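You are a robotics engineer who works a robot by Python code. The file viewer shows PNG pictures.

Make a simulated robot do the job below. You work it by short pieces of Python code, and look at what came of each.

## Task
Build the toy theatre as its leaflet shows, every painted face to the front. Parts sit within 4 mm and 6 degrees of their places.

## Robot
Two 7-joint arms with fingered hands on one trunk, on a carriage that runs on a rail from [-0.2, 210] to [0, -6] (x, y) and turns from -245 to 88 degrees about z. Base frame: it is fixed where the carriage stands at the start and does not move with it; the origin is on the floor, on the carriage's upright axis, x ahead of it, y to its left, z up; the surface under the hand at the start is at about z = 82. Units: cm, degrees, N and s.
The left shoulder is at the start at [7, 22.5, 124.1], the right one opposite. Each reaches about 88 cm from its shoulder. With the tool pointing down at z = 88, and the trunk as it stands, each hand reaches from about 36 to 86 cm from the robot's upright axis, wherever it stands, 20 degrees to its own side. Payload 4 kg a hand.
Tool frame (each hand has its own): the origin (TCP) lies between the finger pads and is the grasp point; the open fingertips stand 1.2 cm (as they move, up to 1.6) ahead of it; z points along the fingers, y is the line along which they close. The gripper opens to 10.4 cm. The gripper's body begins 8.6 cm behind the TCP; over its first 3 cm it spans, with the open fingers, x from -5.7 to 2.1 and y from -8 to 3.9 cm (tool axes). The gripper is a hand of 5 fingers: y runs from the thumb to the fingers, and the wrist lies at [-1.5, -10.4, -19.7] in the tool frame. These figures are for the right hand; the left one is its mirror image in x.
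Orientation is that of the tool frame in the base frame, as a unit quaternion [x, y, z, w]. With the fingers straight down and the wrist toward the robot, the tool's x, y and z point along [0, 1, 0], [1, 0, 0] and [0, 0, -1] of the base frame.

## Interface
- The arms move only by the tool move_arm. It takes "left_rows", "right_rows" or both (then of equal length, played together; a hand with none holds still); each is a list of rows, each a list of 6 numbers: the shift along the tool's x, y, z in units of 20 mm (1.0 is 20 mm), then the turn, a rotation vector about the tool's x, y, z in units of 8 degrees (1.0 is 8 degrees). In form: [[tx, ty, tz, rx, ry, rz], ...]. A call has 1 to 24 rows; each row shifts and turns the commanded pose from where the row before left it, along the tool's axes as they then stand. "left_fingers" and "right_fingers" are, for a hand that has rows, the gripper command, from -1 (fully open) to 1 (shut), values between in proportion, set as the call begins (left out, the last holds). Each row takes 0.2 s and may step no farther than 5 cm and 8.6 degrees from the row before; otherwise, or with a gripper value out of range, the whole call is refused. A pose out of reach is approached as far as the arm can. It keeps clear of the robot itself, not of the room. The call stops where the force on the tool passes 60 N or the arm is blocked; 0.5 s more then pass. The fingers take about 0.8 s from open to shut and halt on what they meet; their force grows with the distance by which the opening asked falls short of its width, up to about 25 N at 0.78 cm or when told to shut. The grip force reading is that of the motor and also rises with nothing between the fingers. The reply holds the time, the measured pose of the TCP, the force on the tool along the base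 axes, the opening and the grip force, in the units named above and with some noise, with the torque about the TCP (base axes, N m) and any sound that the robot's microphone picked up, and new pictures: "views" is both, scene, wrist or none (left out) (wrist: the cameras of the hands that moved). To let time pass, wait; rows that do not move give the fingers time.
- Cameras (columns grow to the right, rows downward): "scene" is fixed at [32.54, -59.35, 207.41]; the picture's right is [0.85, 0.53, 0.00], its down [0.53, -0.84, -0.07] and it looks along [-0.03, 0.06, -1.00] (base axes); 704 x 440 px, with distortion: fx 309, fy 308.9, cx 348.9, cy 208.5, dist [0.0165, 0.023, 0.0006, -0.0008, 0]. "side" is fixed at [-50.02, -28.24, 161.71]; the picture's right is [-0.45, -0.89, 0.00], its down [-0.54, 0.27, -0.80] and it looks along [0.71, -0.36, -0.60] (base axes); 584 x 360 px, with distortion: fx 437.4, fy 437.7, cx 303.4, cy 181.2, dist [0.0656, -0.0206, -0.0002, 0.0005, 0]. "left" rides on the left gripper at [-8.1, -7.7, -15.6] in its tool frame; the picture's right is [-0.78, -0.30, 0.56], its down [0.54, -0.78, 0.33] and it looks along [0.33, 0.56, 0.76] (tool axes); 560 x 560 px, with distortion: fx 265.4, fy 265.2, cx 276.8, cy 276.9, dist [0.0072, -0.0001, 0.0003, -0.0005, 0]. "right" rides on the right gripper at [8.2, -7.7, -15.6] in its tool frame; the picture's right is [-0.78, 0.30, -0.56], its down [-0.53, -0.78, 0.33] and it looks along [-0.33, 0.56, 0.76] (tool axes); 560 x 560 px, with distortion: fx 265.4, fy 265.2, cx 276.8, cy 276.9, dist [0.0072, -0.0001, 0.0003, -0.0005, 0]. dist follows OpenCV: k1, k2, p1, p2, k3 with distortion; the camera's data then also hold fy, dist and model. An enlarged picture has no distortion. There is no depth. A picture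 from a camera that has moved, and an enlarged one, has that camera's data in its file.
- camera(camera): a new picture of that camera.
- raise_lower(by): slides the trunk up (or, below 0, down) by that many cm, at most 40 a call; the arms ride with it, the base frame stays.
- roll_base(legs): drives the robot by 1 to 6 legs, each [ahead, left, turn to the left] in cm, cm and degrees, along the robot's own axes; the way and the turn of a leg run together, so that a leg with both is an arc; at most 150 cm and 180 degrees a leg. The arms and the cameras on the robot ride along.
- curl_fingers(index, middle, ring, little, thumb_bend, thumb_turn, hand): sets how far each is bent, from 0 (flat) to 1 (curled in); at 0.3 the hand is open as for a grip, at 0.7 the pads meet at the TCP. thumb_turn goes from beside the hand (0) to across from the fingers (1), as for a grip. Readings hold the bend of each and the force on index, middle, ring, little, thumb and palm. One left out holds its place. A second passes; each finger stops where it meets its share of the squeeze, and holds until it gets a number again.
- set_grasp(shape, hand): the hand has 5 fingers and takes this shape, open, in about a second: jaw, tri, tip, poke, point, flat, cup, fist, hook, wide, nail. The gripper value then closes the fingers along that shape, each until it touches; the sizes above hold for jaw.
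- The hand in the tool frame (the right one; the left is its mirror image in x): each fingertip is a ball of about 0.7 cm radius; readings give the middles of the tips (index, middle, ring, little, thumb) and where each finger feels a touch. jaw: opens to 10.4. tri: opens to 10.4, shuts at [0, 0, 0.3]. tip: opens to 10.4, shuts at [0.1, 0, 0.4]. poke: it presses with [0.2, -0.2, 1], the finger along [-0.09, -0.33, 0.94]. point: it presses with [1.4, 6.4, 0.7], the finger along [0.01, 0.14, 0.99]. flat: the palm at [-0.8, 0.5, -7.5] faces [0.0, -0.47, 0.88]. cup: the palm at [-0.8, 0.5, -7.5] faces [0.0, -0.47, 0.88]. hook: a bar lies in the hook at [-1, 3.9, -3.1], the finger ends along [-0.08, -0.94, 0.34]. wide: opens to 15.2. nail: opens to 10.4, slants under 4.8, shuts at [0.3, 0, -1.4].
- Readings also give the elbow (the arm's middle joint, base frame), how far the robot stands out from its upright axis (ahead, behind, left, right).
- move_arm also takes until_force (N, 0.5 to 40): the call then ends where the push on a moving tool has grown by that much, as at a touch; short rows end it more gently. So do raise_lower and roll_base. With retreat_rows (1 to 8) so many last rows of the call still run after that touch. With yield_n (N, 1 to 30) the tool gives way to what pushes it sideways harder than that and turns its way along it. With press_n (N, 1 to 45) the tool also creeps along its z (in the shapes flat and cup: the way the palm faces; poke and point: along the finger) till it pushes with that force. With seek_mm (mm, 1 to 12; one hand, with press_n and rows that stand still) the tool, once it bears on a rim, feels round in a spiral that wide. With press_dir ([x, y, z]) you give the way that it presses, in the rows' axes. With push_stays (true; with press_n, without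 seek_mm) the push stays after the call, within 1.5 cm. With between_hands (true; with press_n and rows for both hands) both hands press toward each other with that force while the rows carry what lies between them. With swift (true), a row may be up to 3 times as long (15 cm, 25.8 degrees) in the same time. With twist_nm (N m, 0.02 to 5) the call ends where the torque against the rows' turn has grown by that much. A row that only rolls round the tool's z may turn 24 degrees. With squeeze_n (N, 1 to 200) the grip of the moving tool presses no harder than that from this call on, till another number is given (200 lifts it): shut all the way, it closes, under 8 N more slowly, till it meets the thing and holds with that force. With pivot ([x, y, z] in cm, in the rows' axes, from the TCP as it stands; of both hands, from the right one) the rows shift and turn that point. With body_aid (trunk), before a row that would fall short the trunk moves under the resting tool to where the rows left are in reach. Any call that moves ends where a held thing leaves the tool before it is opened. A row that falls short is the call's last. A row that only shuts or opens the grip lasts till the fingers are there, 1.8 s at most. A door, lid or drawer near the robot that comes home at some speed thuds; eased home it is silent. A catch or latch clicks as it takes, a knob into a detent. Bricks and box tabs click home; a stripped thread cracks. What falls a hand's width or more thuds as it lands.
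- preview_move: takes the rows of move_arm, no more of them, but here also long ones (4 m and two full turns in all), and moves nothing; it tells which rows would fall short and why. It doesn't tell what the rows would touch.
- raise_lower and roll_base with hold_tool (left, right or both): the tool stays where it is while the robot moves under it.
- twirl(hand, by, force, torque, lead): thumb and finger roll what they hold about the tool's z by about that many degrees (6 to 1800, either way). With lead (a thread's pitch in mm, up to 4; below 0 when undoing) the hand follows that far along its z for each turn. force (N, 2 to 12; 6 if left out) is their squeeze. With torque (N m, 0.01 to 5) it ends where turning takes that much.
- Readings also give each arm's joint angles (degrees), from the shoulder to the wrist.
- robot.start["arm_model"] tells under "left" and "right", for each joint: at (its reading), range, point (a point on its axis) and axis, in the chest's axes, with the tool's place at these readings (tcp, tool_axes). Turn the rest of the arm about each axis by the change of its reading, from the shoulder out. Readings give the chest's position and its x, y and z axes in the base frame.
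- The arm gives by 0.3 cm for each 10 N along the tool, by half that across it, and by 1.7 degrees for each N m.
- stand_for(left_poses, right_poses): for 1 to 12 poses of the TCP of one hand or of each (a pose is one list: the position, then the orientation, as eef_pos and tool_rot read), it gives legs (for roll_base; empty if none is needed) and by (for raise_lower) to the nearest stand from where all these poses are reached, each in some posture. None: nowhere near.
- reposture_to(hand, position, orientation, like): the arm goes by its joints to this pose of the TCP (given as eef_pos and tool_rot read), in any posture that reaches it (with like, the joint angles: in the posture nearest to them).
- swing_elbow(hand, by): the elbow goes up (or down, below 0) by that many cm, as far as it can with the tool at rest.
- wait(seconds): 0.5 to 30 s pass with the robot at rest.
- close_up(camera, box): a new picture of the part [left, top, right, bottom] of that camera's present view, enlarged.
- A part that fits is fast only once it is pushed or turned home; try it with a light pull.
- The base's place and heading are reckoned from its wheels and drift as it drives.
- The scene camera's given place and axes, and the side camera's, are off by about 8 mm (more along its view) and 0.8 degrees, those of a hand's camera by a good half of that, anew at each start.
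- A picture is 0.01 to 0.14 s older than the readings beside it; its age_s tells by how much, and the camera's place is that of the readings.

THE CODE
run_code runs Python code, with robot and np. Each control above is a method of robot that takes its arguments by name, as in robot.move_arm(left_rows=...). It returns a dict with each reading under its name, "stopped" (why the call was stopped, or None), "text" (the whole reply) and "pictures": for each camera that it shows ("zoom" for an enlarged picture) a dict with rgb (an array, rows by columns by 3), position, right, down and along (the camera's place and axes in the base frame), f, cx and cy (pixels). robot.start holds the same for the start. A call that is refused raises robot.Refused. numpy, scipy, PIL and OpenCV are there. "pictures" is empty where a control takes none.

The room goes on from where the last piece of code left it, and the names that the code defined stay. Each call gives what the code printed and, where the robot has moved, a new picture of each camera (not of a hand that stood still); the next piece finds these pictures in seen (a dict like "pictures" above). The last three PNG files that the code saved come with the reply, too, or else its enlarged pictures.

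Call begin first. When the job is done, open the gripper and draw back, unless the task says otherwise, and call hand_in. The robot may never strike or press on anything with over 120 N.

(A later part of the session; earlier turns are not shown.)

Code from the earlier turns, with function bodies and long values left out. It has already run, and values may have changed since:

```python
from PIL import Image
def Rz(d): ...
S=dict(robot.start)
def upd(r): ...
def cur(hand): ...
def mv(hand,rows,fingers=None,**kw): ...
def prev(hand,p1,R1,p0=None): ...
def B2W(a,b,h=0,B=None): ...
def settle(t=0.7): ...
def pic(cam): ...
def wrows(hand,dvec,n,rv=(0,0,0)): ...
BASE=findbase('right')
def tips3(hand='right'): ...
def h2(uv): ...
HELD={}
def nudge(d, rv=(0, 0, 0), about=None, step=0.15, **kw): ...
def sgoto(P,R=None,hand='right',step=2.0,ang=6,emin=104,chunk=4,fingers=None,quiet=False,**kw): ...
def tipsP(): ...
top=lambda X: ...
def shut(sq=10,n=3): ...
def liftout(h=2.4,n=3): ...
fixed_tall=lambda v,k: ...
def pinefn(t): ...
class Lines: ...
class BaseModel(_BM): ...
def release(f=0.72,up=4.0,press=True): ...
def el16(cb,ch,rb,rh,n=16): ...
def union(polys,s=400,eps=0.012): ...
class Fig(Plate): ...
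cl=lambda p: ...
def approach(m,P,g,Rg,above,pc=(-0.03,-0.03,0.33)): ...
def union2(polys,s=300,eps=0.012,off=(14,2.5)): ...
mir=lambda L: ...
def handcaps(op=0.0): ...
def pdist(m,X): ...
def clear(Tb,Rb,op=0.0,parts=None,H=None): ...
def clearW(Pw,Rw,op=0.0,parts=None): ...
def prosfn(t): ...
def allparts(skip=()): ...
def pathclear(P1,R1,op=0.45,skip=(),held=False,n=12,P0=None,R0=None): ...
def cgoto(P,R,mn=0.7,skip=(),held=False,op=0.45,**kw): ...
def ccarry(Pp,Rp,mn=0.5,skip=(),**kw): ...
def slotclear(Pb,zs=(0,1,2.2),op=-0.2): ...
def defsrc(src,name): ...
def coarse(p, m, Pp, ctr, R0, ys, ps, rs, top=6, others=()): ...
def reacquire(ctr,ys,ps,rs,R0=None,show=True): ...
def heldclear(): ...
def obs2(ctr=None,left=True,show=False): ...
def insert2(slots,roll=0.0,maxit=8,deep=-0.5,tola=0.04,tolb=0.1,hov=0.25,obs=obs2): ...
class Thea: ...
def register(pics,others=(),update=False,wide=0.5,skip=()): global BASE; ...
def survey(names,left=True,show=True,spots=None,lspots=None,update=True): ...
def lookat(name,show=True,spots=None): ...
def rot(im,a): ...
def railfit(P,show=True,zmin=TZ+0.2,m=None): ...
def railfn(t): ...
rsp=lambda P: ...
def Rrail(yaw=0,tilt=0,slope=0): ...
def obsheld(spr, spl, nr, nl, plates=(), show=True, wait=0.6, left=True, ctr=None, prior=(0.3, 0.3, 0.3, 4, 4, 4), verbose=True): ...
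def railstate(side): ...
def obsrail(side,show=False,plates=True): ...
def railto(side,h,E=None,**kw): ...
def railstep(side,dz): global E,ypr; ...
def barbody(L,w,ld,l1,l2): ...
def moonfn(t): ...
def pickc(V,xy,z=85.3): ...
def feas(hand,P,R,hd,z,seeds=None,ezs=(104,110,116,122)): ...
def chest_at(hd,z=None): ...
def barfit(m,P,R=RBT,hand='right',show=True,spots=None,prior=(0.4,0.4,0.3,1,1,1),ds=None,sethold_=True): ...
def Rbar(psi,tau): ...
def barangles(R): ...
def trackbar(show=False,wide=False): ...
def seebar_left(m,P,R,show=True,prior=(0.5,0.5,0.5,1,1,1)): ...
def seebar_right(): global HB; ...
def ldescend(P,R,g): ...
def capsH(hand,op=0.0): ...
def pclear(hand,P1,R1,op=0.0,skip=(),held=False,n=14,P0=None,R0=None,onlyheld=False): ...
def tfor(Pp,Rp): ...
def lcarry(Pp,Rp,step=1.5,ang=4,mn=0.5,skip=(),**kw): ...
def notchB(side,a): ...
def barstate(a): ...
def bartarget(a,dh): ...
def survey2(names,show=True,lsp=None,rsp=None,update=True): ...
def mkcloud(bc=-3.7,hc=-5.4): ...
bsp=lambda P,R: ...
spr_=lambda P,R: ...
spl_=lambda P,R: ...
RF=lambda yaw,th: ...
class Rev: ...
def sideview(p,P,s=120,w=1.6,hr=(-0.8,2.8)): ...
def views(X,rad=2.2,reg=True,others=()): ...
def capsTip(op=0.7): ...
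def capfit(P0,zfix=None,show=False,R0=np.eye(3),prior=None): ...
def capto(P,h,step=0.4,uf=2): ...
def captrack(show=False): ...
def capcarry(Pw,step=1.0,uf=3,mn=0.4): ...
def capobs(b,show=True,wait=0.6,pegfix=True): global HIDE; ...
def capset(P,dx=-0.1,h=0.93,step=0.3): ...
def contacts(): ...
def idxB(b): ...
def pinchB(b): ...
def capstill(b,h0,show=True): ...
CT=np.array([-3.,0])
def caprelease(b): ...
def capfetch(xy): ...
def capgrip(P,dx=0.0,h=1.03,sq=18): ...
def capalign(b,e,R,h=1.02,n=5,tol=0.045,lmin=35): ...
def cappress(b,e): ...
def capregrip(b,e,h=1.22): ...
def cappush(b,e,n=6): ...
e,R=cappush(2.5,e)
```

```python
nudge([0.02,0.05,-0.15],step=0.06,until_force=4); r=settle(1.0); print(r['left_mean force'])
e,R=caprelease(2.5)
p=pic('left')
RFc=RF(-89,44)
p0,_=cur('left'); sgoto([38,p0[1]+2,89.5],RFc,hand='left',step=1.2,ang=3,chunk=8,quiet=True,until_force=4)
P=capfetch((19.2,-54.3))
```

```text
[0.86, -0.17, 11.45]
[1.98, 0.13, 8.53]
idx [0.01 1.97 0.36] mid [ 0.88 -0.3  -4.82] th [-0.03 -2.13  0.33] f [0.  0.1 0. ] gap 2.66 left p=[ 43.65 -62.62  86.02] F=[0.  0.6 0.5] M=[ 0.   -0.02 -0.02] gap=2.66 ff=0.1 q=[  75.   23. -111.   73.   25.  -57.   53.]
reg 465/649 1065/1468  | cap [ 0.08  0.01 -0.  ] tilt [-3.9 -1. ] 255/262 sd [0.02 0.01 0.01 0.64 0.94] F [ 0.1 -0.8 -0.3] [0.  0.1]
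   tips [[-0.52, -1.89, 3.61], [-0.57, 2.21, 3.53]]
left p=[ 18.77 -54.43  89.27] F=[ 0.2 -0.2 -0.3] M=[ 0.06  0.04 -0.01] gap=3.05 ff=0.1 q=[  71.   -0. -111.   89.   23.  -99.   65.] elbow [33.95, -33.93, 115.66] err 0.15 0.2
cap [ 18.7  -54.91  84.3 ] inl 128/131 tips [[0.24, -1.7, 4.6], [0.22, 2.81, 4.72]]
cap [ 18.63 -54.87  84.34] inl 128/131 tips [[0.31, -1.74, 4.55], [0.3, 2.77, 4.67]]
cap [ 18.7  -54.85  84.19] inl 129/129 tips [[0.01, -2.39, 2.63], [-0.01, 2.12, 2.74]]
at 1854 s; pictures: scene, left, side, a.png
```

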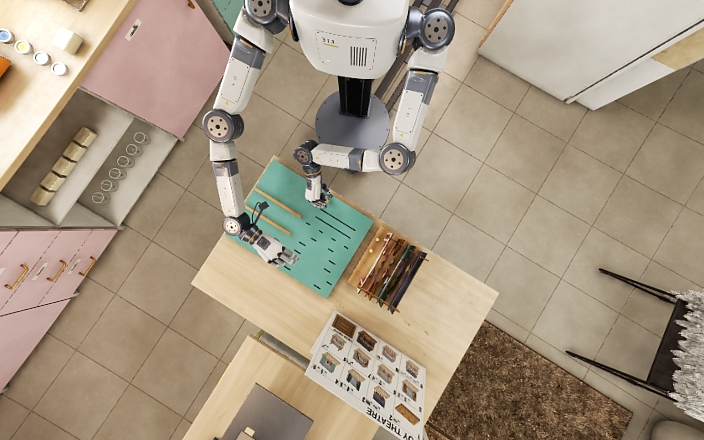

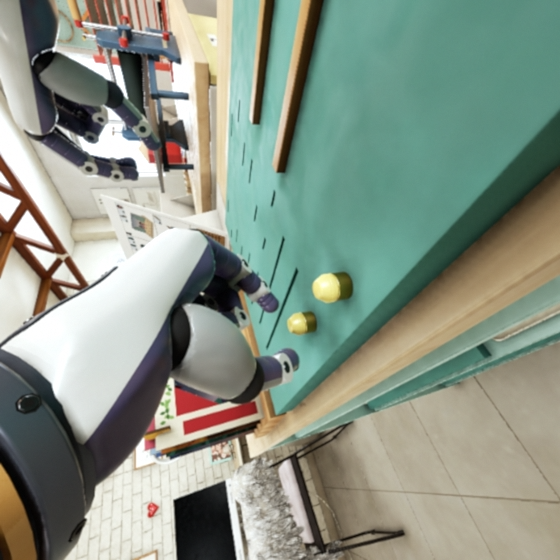

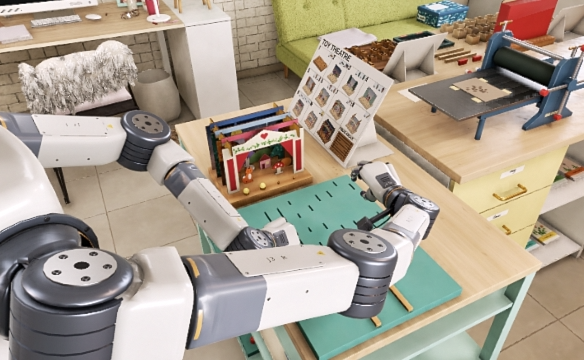

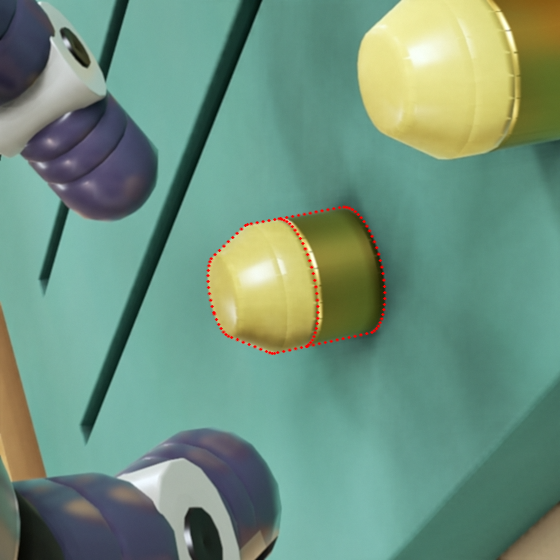

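```python
P,R=capgrip(P,h=1.12,sq=21)
mv('left',wrows('left',[0.5,0,1.3],5),until_force=4); settle(0.6); P,R=captrack(True); print(contacts())
```

```text
cap [ 18.54 -54.78  84.35] inl 129/129 tips [[0.01, -2.42, 1.05], [-0.01, 2.09, 1.2]]
idx [-0.06  1.08  0.4 ] mid [ 0.79 -0.24 -5.73] th [-0.01 -1.52  0.3 ] f [4.5 0.  4.3] gap 1.17 [[-0.05, 0.49, -0.06], [-0.15, -0.46, 0.04]]
idx [-0.05  1.03  0.41] mid [ 0.9  -0.22 -5.85] th [-0.01 -1.44  0.25] f [19.1  0.1 18.8] gap 0.95 [[-0.17, 0.26, 0.07], [-0.1, -0.53, -0.05]]
idx [-0.05  1.03  0.41] mid [ 0.9  -0.22 -5.85] th [-0.01 -1.44  0.25] f [19.3  0.  18.8] gap 0.95 [[-0.13, 0.31, 0.04], [-0.06, -0.55, -0.04]]
cap [ 18.54 -54.85  84.36] tilt [-5.3 -1.1] inl 71/71 tips [[0.17, -1.32, 0.98], [0.05, 1.15, 1.09]] [19.3 18.8] [0.12 0.06 0.04 1.18 1.15]
cap [ 19.32 -54.92  85.62] tilt [-5.8  0.5] inl 57/57 tips [[0.11, -1.26, 1.01], [-0.15, 1.13, 1.15]] [19.4 19.2] [0.12 0.06 0.04 1.44 1.19]
[[-0.14, 0.39, 0.05], [0.02, -0.45, -0.07]]
at 1862 s; pictures: scene, left, side, a.png
```

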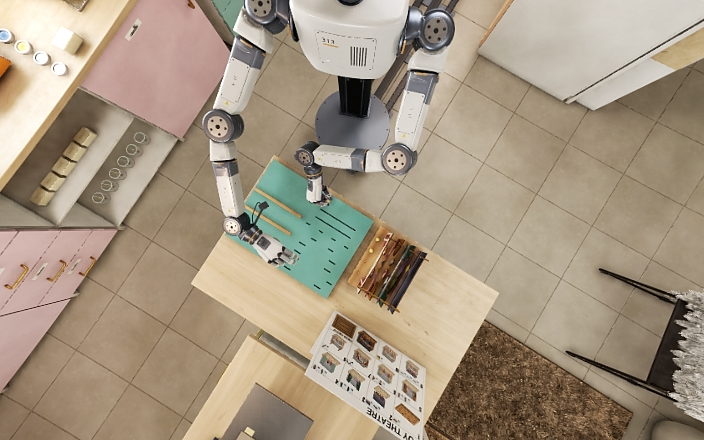

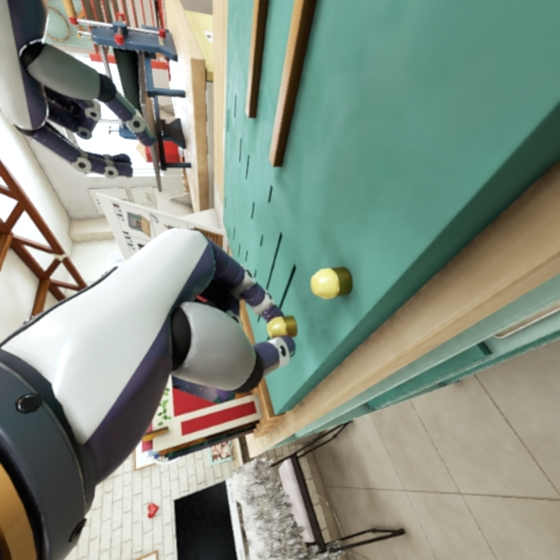

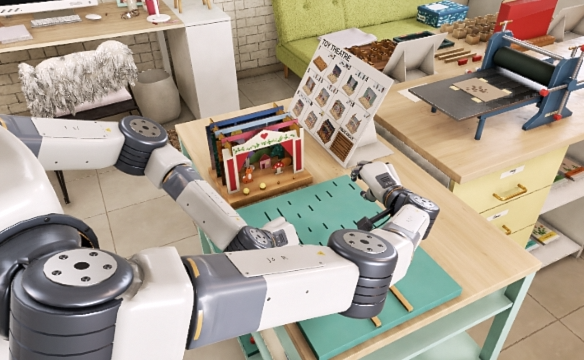

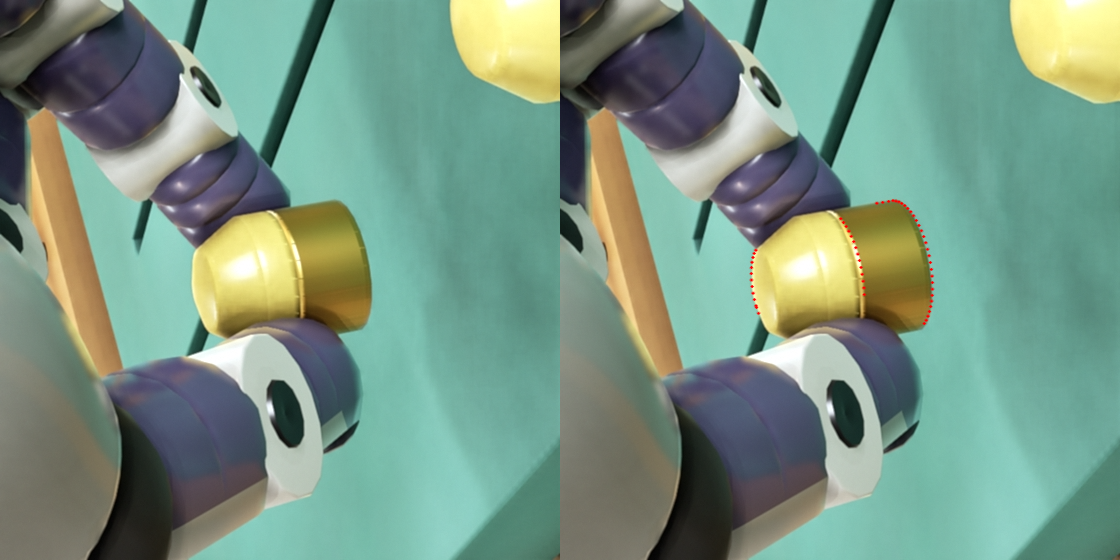

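```python
capcarry([22,-56,87.5]); capcarry([36,-66,87.8],step=1.5); capcarry(B2W(-11,-7.5,2.8),step=1.2); capcarry(B2W(-9.1,-7.5,2.0),step=0.6)
P,R=captrack(); e,R=capobs(-7.5,show=False)
e,R=capalign(-7.5,e,R,lmin=40); print(contacts(),np.round(tipsP()[[0,4]],2).tolist()); e,R=capobs(-7.5,wait=0)
```

```text
clear (1.63, 'floor', 0)
left p=[ 21.88 -56.41  88.82] F=[ 1.   0.5 -0.4] M=[0.   0.02 0.02] gap=0.94 ff=20.7 q=[  69.    4. -107.   87.   18.  -95.   58.] elbow [36.27, -32.6, 114.76] err 0.24 0.3
clear (3.32, 'floor', 0)
left p=[ 35.61 -66.18  89.07] F=[ 0.   0.1 -0.8] M=[ 0.   -0.02  0.  ] gap=0.96 ff=21.4 q=[  73.   10. -104.   68.   21.  -71.   46.] elbow [39.91, -31.61, 116.96] err 0.16 0.3
clear (3.16, 'floor', 0)
left p=[ 41.49 -72.89  88.76] F=[0.  0.2 0.3] M=[-0.02  0.02  0.01] gap=0.92 ff=21.4 q=[  71.    2. -102.   39.   25.  -54.   36.] elbow [35.27, -33.62, 116.52] err 0.19 0.4
clear (1.48, 'pros', 0)
left p=[ 43.46 -72.59  87.87] F=[-0.8  0.   0.5] M=[-0.03 -0.03  0.  ] gap=0.95 ff=20.7 q=[  70.    2. -102.   36.   26.  -50.   34.] elbow [35.52, -33.24, 115.57] err 0.10 0.5
cap [ 43.64 -72.4   86.53] tilt [-5.5  0.6] inl 58/58 tips [[0.04, -1.2, 1.01], [-0.23, 1.09, 1.14]] [20.2 19.9] [0.14 0.07 0.05 1.41 1.49]
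reg 596/843 800/1282  peg 41/41 (-0.02,-0.00) peg 40/40 (0.01,0.00) | cap [-0.29  0.18  2.17] tilt [-4.6 -0. ] 215/259 sd [0.03 0.01 0.01 0.72 0.84] F [ 0.5 -0.5 -0.1] [20.2 19.9]
reg 506/752 759/1268  peg 32/33 (-0.03,-0.01) peg 35/40 (0.00,-0.13) | cap [-0.02  0.07  1.52] tilt [-1.4 -0.4] 183/262 sd [0.03 0.01 0.02 0.77 1.02] F [-0.3  0.3 -0.5] [20.2 19.8]
reg 486/714 678/1208  peg 22/22 (-0.03,-0.00) peg 18/22 (0.03,0.01) | cap [-0.08  0.04  0.92] tilt [ 0.3 -0.2] 217/261 sd [0.03 0.01 0.01 0.64 0.95] F [ 0.5 -0.7  0.4] [20.2 19.8]
reg 505/718 720/1225  peg 24/24 (-0.03,-0.00) peg 17/24 (-0.02,0.00) | cap [ 0.11 -0.09  0.99] tilt [0.2 0. ] 227/262 sd [0.03 0.01 0.01 0.64 0.91] F [-0.3  0.3 -0.3] [20.2 19.7]
reg 482/700 695/1164  peg 22/22 (-0.04,-0.01) peg 16/22 (-0.01,0.00) | cap [0.05 0.03 0.97] tilt [-1.2  0.1] 224/261 sd [0.03 0.01 0.01 0.61 0.8 ] F [ 0.2  0.3 -0.4] [20.3 19.8]
reg 509/727 707/1221  peg 24/24 (-0.03,-0.00) peg 18/24 (-0.00,0.01) | cap [-0.08 -0.01  1.08] tilt [-1.  -0.1] 222/262 sd [0.03 0.01 0.01 0.64 0.81] F [ 0.1 -0.3 -0.2] [20.1 19.8]
[[-0.15, 0.35, 0.03], [0.01, -0.47, 0.01]] [[0.23, -1.3, 0.96], [-0.05, 0.99, 1.03]]
reg 507/727 712/1221  peg 24/24 (-0.03,-0.00) peg 18/24 (-0.00,0.01) | cap [-0.08 -0.01  1.08] tilt [-1.  -0.2] 221/262 sd [0.03 0.01 0.01 0.64 0.81] F [ 0.1 -0.3 -0.2] [20.1 19.8]
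at 1885 s; pictures: scene, left, side, a.png
```

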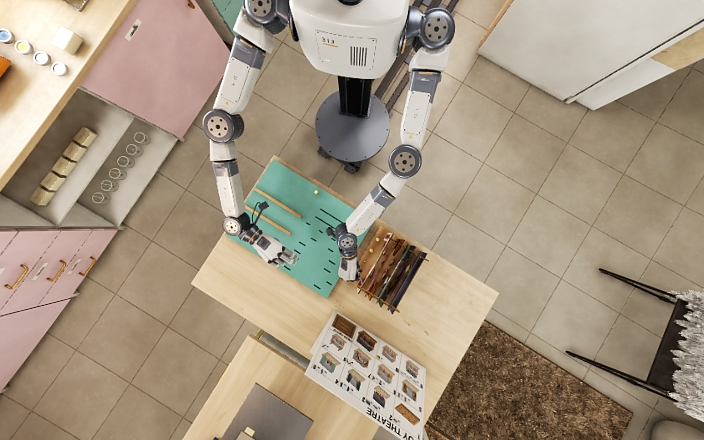

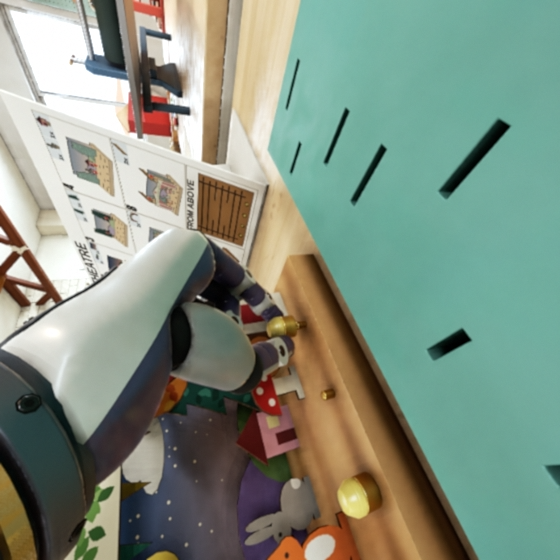

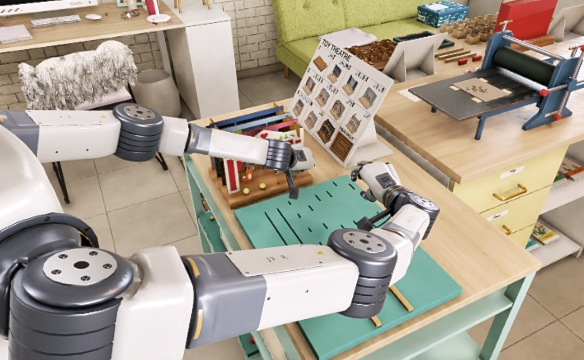

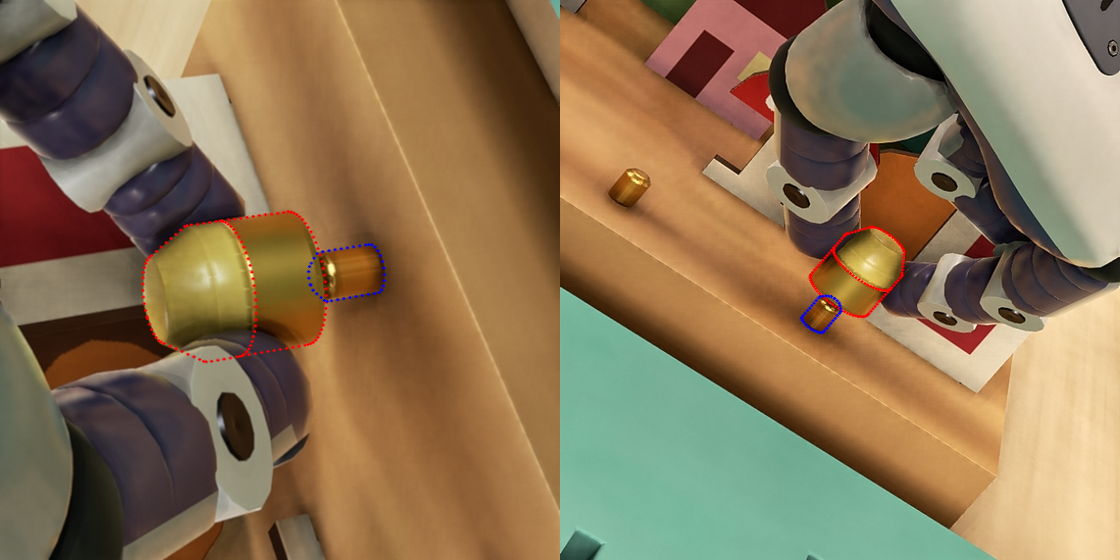

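```python
def capengage(b,e,tgt=(0.07,-0.01),c=(0.13,-0.03)):
    nudge([tgt[0]-e[0],tgt[1]-e[1],0],step=0.1)
    nudge([0,0,0.55-e[2]],step=0.06,until_force=3.5); r=settle(1.0); print(r['left_mean force'])
    e,R=capobs(b,pegfix=False,wait=0); CT[:]=np.degrees((Rz(-BASE[3])@R)[:2,2])
    ok=e[2]<0.72 and np.abs(e[:2]-c).max()<0.12; print('engaged' if ok else 'NOT engaged'); return e,ok
e,ok=capengage(-7.5,e)
if ok: e,R=cappush(-7.5,e,n=8)
```

```text
[0.09, -0.74, 2.37]
reg 467/693 671/1170  | cap [ 0.17 -0.04  0.64] tilt [-0.6 -1.4] 218/261 sd [0.03 0.01 0.01 0.65 0.83] F [ 0.6 -2.   2.5] [21.3 19.9]
engaged
[0.49, -0.65, 4.53] idx [-0.05  1.03  0.41] mid [ 0.9  -0.22 -5.85] th [ 0.05 -1.23  0.24] f [21.1  0.  20.4] gap 0.95
reg 454/692 663/1130  | cap [ 0.13 -0.03  0.54] tilt [ 2.3 -0.3] 225/262 sd [0.03 0.01 0.01 0.69 0.9 ] F [ 0.1 -0.2  4.4] [21.1 20.4]
   tips [[0.14, -1.29, 0.92], [0.12, 0.98, 1.1]]
[0.88, -0.21, 6.13] idx [-0.05  1.03  0.41] mid [ 0.9  -0.22 -5.85] th [ 0.05 -1.23  0.24] f [21.1  0.  20.5] gap 0.96
reg 448/691 656/1127  | cap [ 0.11 -0.03  0.47] tilt [ 4.4 -0.9] 220/259 sd [0.03 0.01 0.01 0.73 0.89] F [-0.1 -0.7  6.6] [21.1 20.5]
   tips [[0.09, -1.27, 0.94], [0.08, 1.0, 1.08]]
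[0.88, -0.37, 8.44] idx [-0.05  1.03  0.41] mid [ 0.9  -0.22 -5.85] th [ 0.05 -1.23  0.24] f [21.   0.  20.8] gap 0.96
reg 435/674 682/1102  | cap [ 0.14 -0.03  0.4 ] tilt [ 2.9 -1.5] 219/261 sd [0.03 0.01 0.01 0.68 0.9 ] F [ 1.1 -0.5  7.8] [21.  20.8]
   tips [[0.07, -1.27, 0.91], [0.06, 0.99, 1.04]]
[0.52, 0.2, 9.91] idx [-0.05  1.03  0.41] mid [ 0.9  -0.22 -5.85] th [ 0.05 -1.23  0.24] f [20.4  0.  20.9] gap 0.97
reg 433/688 697/1101  | cap [ 0.07 -0.    0.35] tilt [ 4.1 -2.1] 213/260 sd [0.03 0.01 0.01 0.72 0.85] F [0.7 0.1 9.3] [20.4 20.9]
   tips [[0.13, -1.3, 0.9], [0.12, 0.97, 1.0]]
[0.43, 0.26, 9.95] idx [-0.05  1.03  0.41] mid [ 0.9  -0.22 -5.85] th [-0.05 -1.29  0.22] f [19.5  0.  20.1] gap 0.97
reg 421/648 673/1045  | cap [ 0.03 -0.01  0.01] tilt [ 1.5 -0.2] 215/261 sd [0.03 0.01 0.01 0.65 0.85] F [0.6 0.2 9.8] [19.5 20.1]
   tips [[0.16, -1.29, 0.89], [0.06, 1.03, 1.02]]
at 1899 s; pictures: scene, left, side, a.png
```

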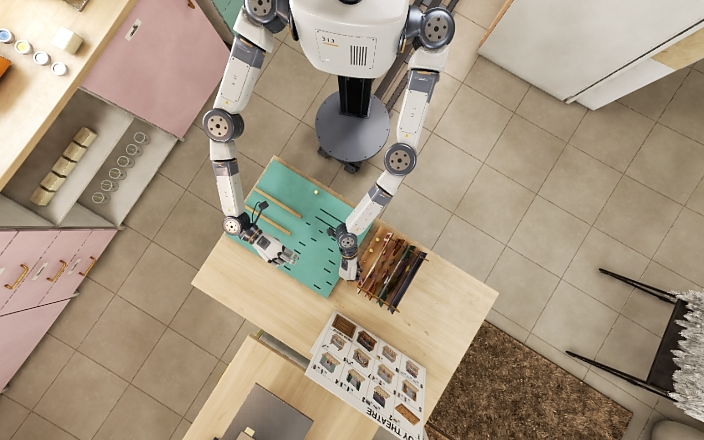

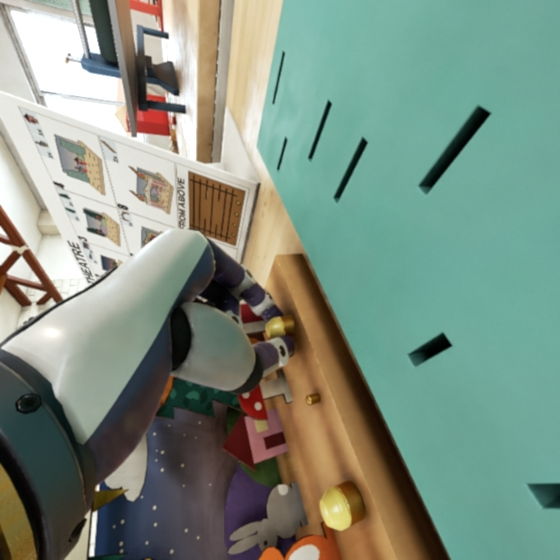

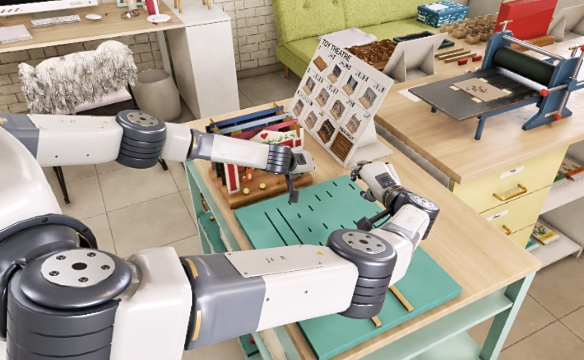

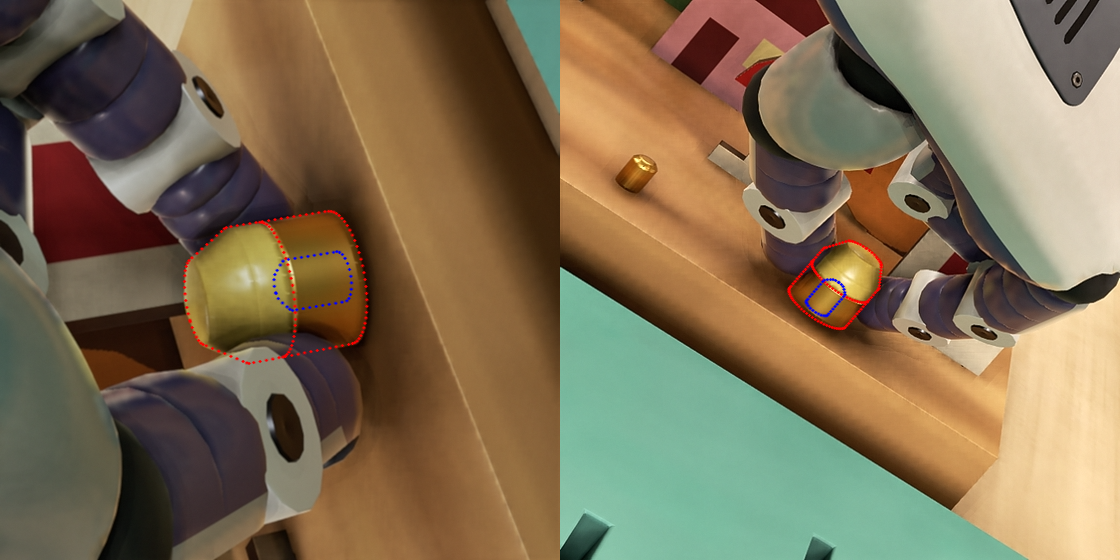

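```python
e,R=caprelease(-7.5)
p0,_=cur('left'); sgoto([38,p0[1]+2,89.5],RFc,hand='left',step=1.2,ang=3,chunk=8,quiet=True,until_force=4)
sgoto([28,-58,89.5],RFc,hand='left',step=1.8,ang=3,chunk=8,quiet=True,until_force=4)
p=pic('left'); Image.fromarray(np.asarray(p['rgb']).astype(np.uint8)).save('b.png')
print(prev('left',np.array([12.5,-54,89.3]),RFc)[:60])
P=capfetch((12.7,-54.1))
```

```text
[1.66, -1.25, 7.97]
idx [0.04 2.06 0.39] mid [ 0.89 -0.4  -4.73] th [ 0.03 -2.11  0.26] f [0. 0. 0.] gap 2.73 left p=[ 43.98 -72.76  85.76] F=[ 0.2  0.  -0.4] M=[-0.01 -0.03  0.02] gap=2.73 ff=0.0 q=[  68.    1. -100.   29.   27.  -44.   32.]
reg 559/780 801/1271  | cap [ 0.08 -0.02  0.02] tilt [-2.7 -0.7] 237/261 sd [0.02 0.01 0.01 0.63 0.89] F [ 0.5 -0.1  0.3] [0. 0.]
   tips [[-0.38, -2.26, 3.49], [-0.4, 1.92, 3.52]]
every row is in reach
left fingertips at the last pose, as n
left p=[ 12.22 -53.96  89.29] F=[ 0.9 -0.2 -1.3] M=[-0.02 -0.01 -0.01] gap=3.05 ff=0.0 q=[  56.   -7.  -96.   82.    5. -106.   50.] elbow [28.83, -31.17, 108.26] err 0.14 0.6
cap [ 12.9  -54.14  84.3 ] inl 124/129 tips [[-0.59, -2.07, 4.77], [-0.79, 2.5, 5.02]]
cap [ 12.82 -54.1   84.35] inl 125/129 tips [[-0.51, -2.11, 4.73], [-0.71, 2.46, 4.97]]
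cap [ 13.02 -54.24  84.3 ] inl 126/129 tips [[0.01, -2.46, 2.53], [-0.16, 2.12, 2.76]]
at 1927 s; pictures: scene, left, side, b.png, a.png
```

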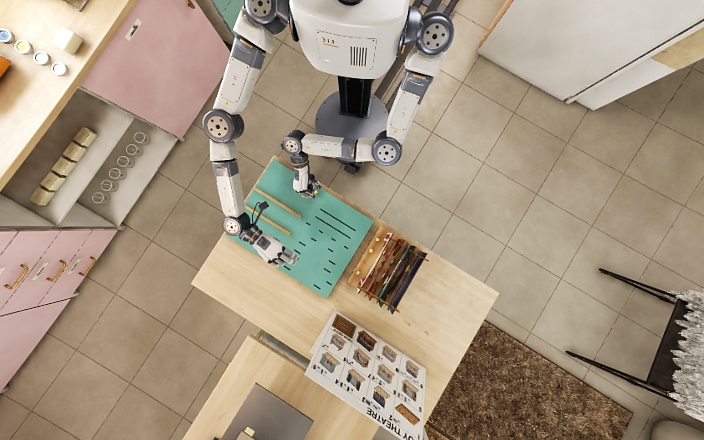

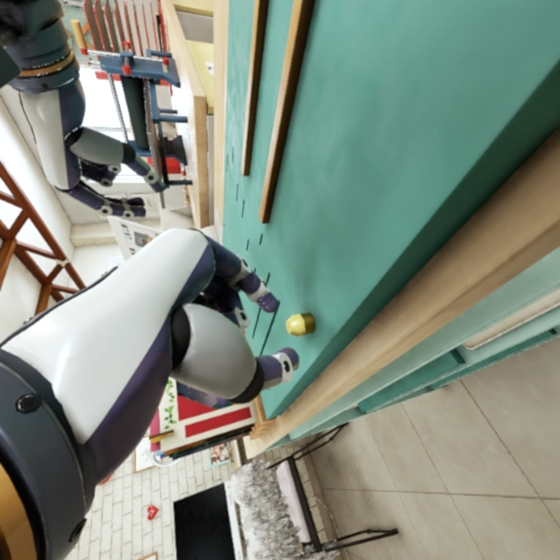

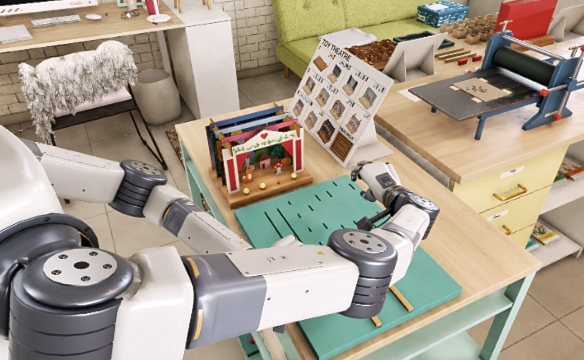

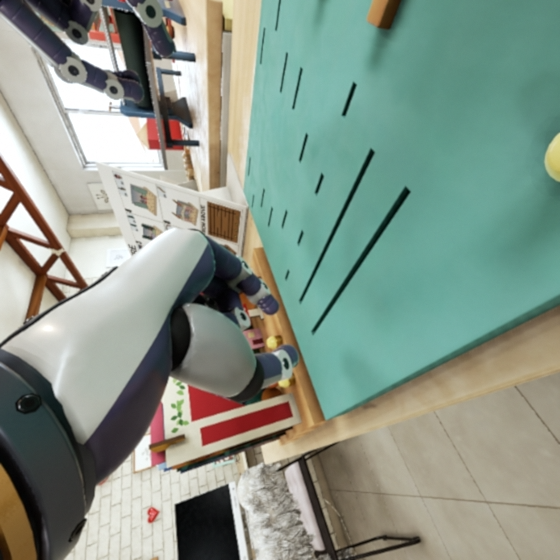

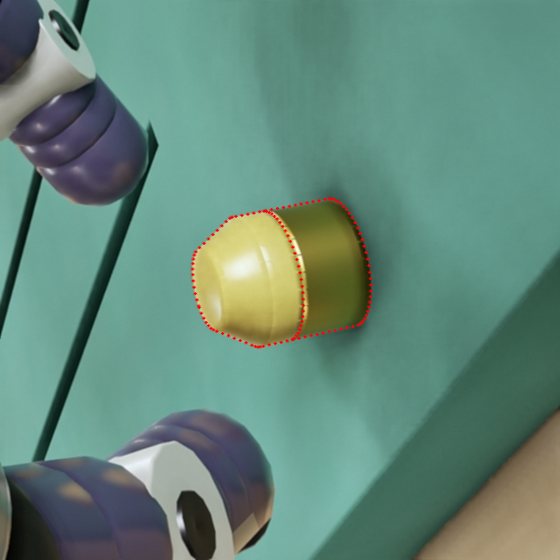

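```python
P,R=capgrip(P,h=1.13,sq=21)
mv('left',wrows('left',[0.5,0,1.3],5),until_force=4); settle(0.6); P,R=captrack(True); print(contacts(),S['left_elbow'])
```

```text
cap [ 13.   -54.23  84.34] inl 129/129 tips [[0.09, -2.4, 0.96], [-0.11, 2.17, 1.18]]
idx [-0.1   1.08  0.39] mid [ 0.82 -0.22 -5.54] th [ 0.06 -1.49  0.19] f [4.5 0.1 4.5] gap 1.42 [[-0.11, 0.44, 0.07], [-0.08, -0.45, -0.13]]
idx [-0.25  0.99  0.4 ] mid [ 0.74 -0.15 -5.92] th [ 0.18 -1.45  0.25] f [19.   0.1 19.3] gap 0.96 [[0.0, 0.26, 0.01], [-0.16, -0.59, -0.14]]
idx [-0.25  0.99  0.4 ] mid [ 0.74 -0.15 -5.92] th [-0.03 -1.24  0.17] f [19.5  0.  20.2] gap 0.96 [[0.06, 0.24, 0.03], [-0.08, -0.37, -0.15]]
cap [ 13.01 -54.09  84.34] tilt [-5.5 -0.5] inl 43/43 tips [[-0.06, -1.26, 0.9], [-0.08, 0.97, 1.2]] [19.5 20.2] [0.16 0.09 0.06 3.07 1.5 ]
cap [ 13.53 -54.12  85.49] tilt [-5.3  1.2] inl 59/59 tips [[0.05, -1.31, 0.94], [-0.22, 1.09, 1.23]] [19.5 19.8] [0.14 0.07 0.05 1.53 1.66]
[[-0.14, 0.43, 0.07], [-0.01, -0.45, -0.14]] [28.46, -29.11, 105.93]
at 1936 s; pictures: scene, left, side, a.png
```

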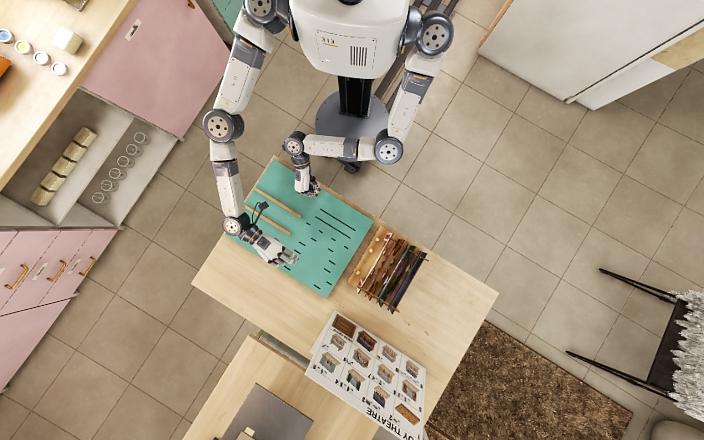

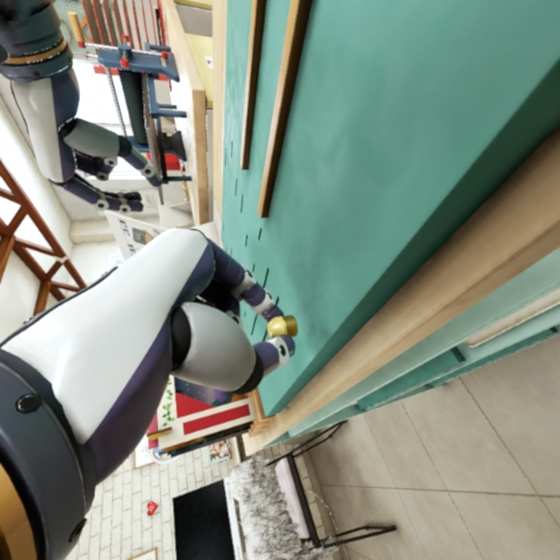

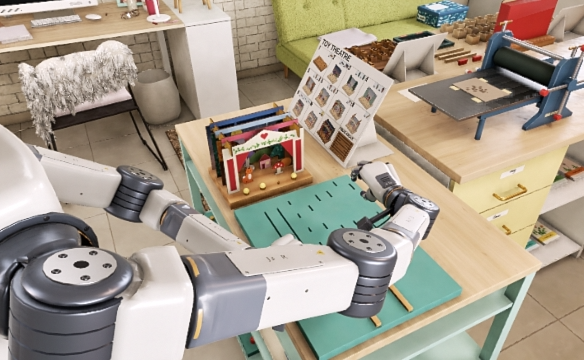

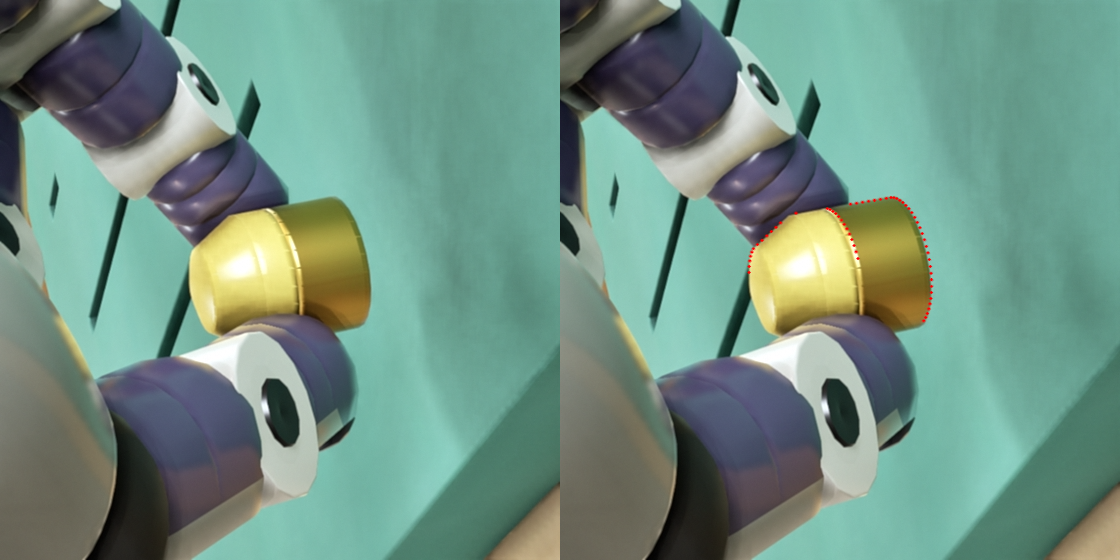

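```python
capcarry([17,-56,87.3]); capcarry([30,-63,87.5],step=1.5)
upd(robot.swing_elbow(hand='left',by=float(max(1,117-S['left_elbow'][2])))); print(S['left_elbow']); P,R=captrack()
capcarry(B2W(-12,-2.5,2.8),step=1.2); capcarry(B2W(-9.1,-2.5,2.0),step=0.6)
P,R=captrack(); e,R=capobs(-2.5,show=False)
e,R=capalign(-2.5,e,R,lmin=40,n=3,tol=0.09); print(contacts(),np.round(tipsP()[[0,4]],2).tolist()); e,R=capobs(-2.5,wait=0)
```

```text
clear (1.45, 'floor', 0)
left p=[ 16.79 -56.13  88.79] F=[ 0.4 -0.5 -0.7] M=[-0.01  0.02 -0.02] gap=0.94 ff=20.5 q=[  52.   -2.  -89.   83.   -2. -101.   44.] elbow [31.16, -29.37, 106.75] err 0.13 0.4
clear (3.21, 'floor', 0)
left p=[ 29.62 -63.17  88.77] F=[ 0.5 -0.2  0.9] M=[ 0.   -0.01  0.01] gap=0.97 ff=21.4 q=[ 57.   8. -84.  74.   3. -83.  37.] elbow [37.35, -29.13, 109.34] err 0.15 0.3
[37.87, -32.6, 116.95]
cap [ 29.89 -62.97  87.43] tilt [-6.   1.5] inl 52/52 tips [[-0.21, -1.24, 1.01], [-0.22, 1.09, 1.24]] [19.7 19.9] [0.14 0.07 0.05 1.53 1.43]
clear (3.17, 'floor', 0)
left p=[ 40.58 -67.78  88.75] F=[0.5 0.3 0.2] M=[-0.05 -0.01  0.01] gap=0.95 ff=20.7 q=[  74.   12. -106.   61.   23.  -64.   44.] elbow [40.43, -31.42, 117.59] err 0.17 0.3
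clear (2.25, 'pros', 10)
left p=[ 43.17 -67.62  88.11] F=[ 0.3 -0.5  0.6] M=[ 0.   -0.01 -0.02] gap=0.99 ff=21.0 q=[  73.   14. -106.   60.   23.  -60.   44.] elbow [41.72, -30.53, 117.04] err 0.21 0.6
cap [ 43.58 -67.45  86.96] tilt [-6.  1.] inl 50/50 tips [[-0.2, -1.21, 1.0], [-0.22, 1.25, 1.31]] [20.1 20.1] [0.14 0.07 0.05 1.84 1.36]
reg 535/780 915/1231  peg 41/41 (-0.01,-0.00) peg 41/41 (0.01,0.00) | cap [-0.37  0.23  2.42] tilt [-4.7 -0.4] 215/259 sd [0.02 0.01 0.01 0.67 0.85] F [0.6 0.7 0.2] [20.  20.2]
reg 477/706 807/1140  peg 33/33 (-0.04,-0.00) peg 38/41 (0.00,-0.11) | cap [-0.07 -0.07  1.46] tilt [-1.7 -0.3] 169/260 sd [0.03 0.01 0.01 0.72 1.  ] F [ 0.1  0.4 -0.1] [19.6 19.8]
reg 440/667 739/1051  peg 22/22 (-0.03,-0.01) peg 21/24 (-0.01,-0.10) | cap [ 0.09 -0.02  0.91] tilt [-2.7  1.7] 182/259 sd [0.02 0.01 0.01 0.7  1.02] F [ 1.   1.2 -0.2] [18.7 19.7]
[[-0.0, 0.44, 0.1], [-0.04, -0.38, 0.06]] [[0.05, -1.33, 0.85], [0.05, 1.02, 0.98]]
reg 449/668 738/1035  peg 22/22 (-0.02,-0.00) peg 19/23 (-0.01,-0.11) | cap [ 0.06 -0.02  0.93] tilt [-3.1  0.8] 173/260 sd [0.03 0.01 0.01 0.72 1.05] F [ 1.   1.2 -0.2] [18.7 19.7]
at 1958 s; pictures: scene, left, side, a.png
```

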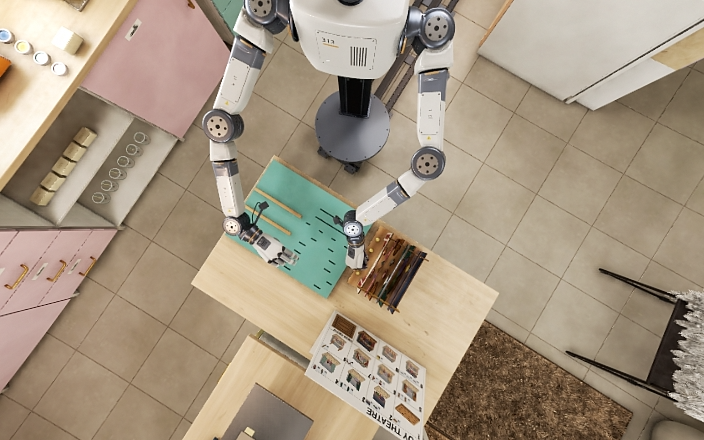

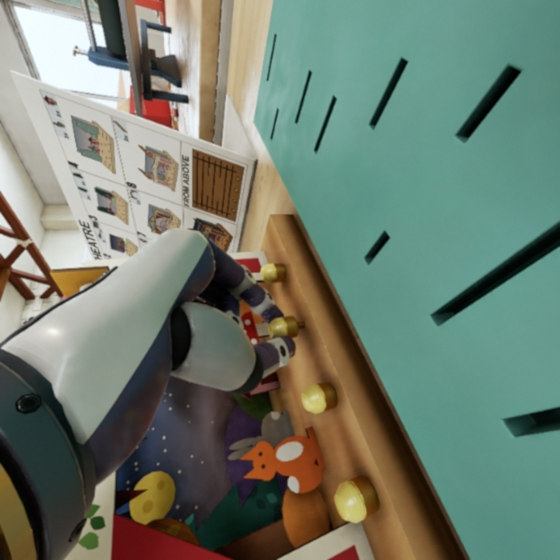

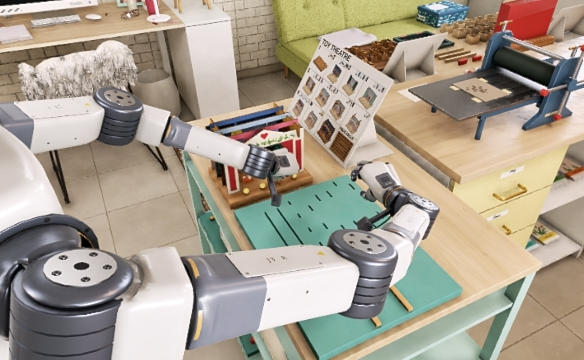

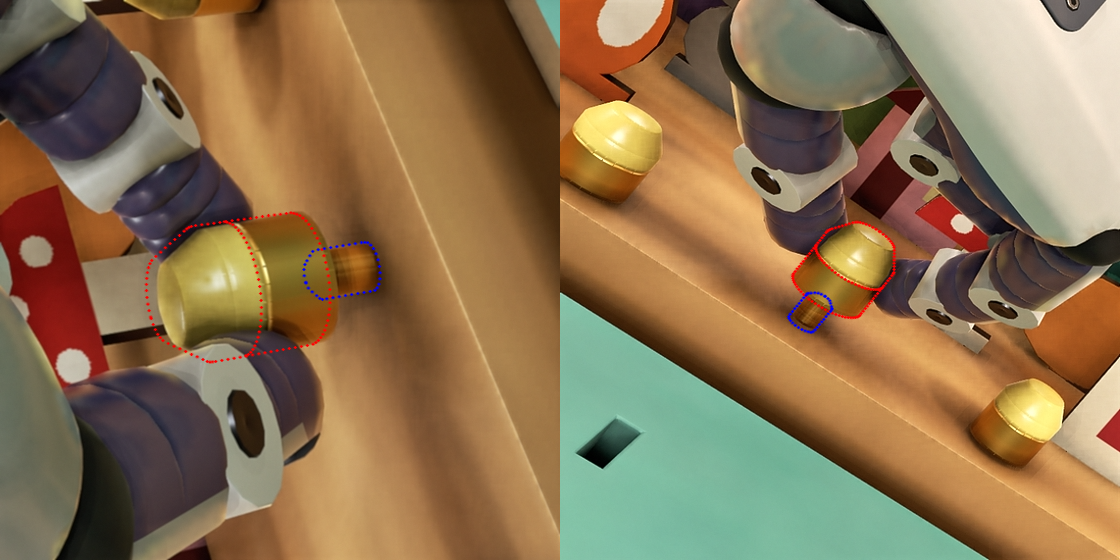

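```python
e,R=capobs(-2.5,wait=0,pegfix=False,show=False)
if e[2]<0.9: nudge([0,0,1.0-e[2]]); e,R=capobs(-2.5,pegfix=False,show=False)
e,ok=capengage(-2.5,e,tgt=(0.1,-0.02),c=(0.11,-0.02))
if ok: e,R=cappush(-2.5,e,n=8)
```

```text
reg 451/673 742/1035  | cap [ 0.1  -0.02  0.79] tilt [-1.1  2.2] 211/259 sd [0.02 0.01 0.01 0.64 0.91] F [ 1.   1.2 -0.2] [18.7 19.7]
reg 482/713 796/1084  | cap [ 0.04 -0.04  1.02] tilt [0.6 2.7] 210/259 sd [0.02 0.01 0.01 0.62 0.85] F [-0.1  0.3  0. ] [19.  19.4]
[0.45, -0.22, 1.6]
reg 475/695 704/1029  | cap [ 0.11 -0.01  0.69] tilt [-1.4  0.1] 213/259 sd [0.02 0.01 0.01 0.65 0.82] F [ 0.  -1.1  2.8] [20.5 20.1]
engaged
[0.71, -0.07, 3.7] idx [-0.22  0.99  0.31] mid [ 0.74 -0.15 -5.92] th [-0.08 -1.37  0.26] f [19.7  0.1 19.8] gap 0.93
reg 451/674 726/1030  | cap [ 0.13 -0.01  0.6 ] tilt [-1.6  1.4] 212/261 sd [0.02 0.01 0.01 0.65 0.83] F [ 1.2 -0.6  3.8] [19.7 19.8]
   tips [[-0.03, -1.32, 0.91], [0.06, 1.04, 1.08]]
[0.25, -0.83, 5.81] idx [-0.22  0.99  0.31] mid [ 0.74 -0.15 -5.92] th [-0.08 -1.37  0.26] f [20.3  0.  19.5] gap 0.93
reg 431/659 728/1024  | cap [ 0.07 -0.    0.57] tilt [3.7 2.8] 217/258 sd [0.02 0.01 0.01 0.65 0.83] F [ 0.1 -1.5  6. ] [20.3 19.5]
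   tips [[0.03, -1.33, 0.8], [0.11, 1.02, 1.03]]
[0.91, 0.11, 7.28] idx [-0.22  0.99  0.31] mid [ 0.74 -0.15 -5.92] th [ 0.08 -1.42  0.22] f [19.9  0.1 20.3] gap 0.93
reg 447/672 745/1030  | cap [0.01 0.01 0.49] tilt [1.3 1.2] 214/261 sd [0.03 0.01 0.01 0.68 0.89] F [ 1.1 -0.8  7.3] [19.9 20.3]
   tips [[0.03, -1.36, 0.8], [0.22, 1.04, 1.1]]
[0.97, 0.76, 9.49] idx [-0.22  0.99  0.31] mid [ 0.74 -0.15 -5.92] th [ 0.02 -1.42  0.12] f [19.3  0.  20.7] gap 0.93
reg 423/653 726/1017  | cap [0.04 0.01 0.39] tilt [1.5 2.1] 216/261 sd [0.02 0.01 0.01 0.66 0.86] F [ 1.5  0.8 10. ] [19.3 20.7]
   tips [[0.06, -1.37, 0.79], [0.13, 1.02, 1.17]]
[-0.16, 0.48, 8.52] idx [-0.22  0.99  0.31] mid [ 0.74 -0.15 -5.92] th [ 0.02 -1.42  0.12] f [18.7  0.  19.9] gap 0.99
reg 431/659 693/1001  | cap [-0.02  0.    0.09] tilt [3.4 3.1] 221/259 sd [0.02 0.01 0.01 0.59 0.81] F [-0.7  0.2  9.5] [18.7 19.9]
   tips [[0.14, -1.37, 0.77], [0.19, 1.02, 1.19]]
at 1973 s; pictures: scene, left, side, a.png
```

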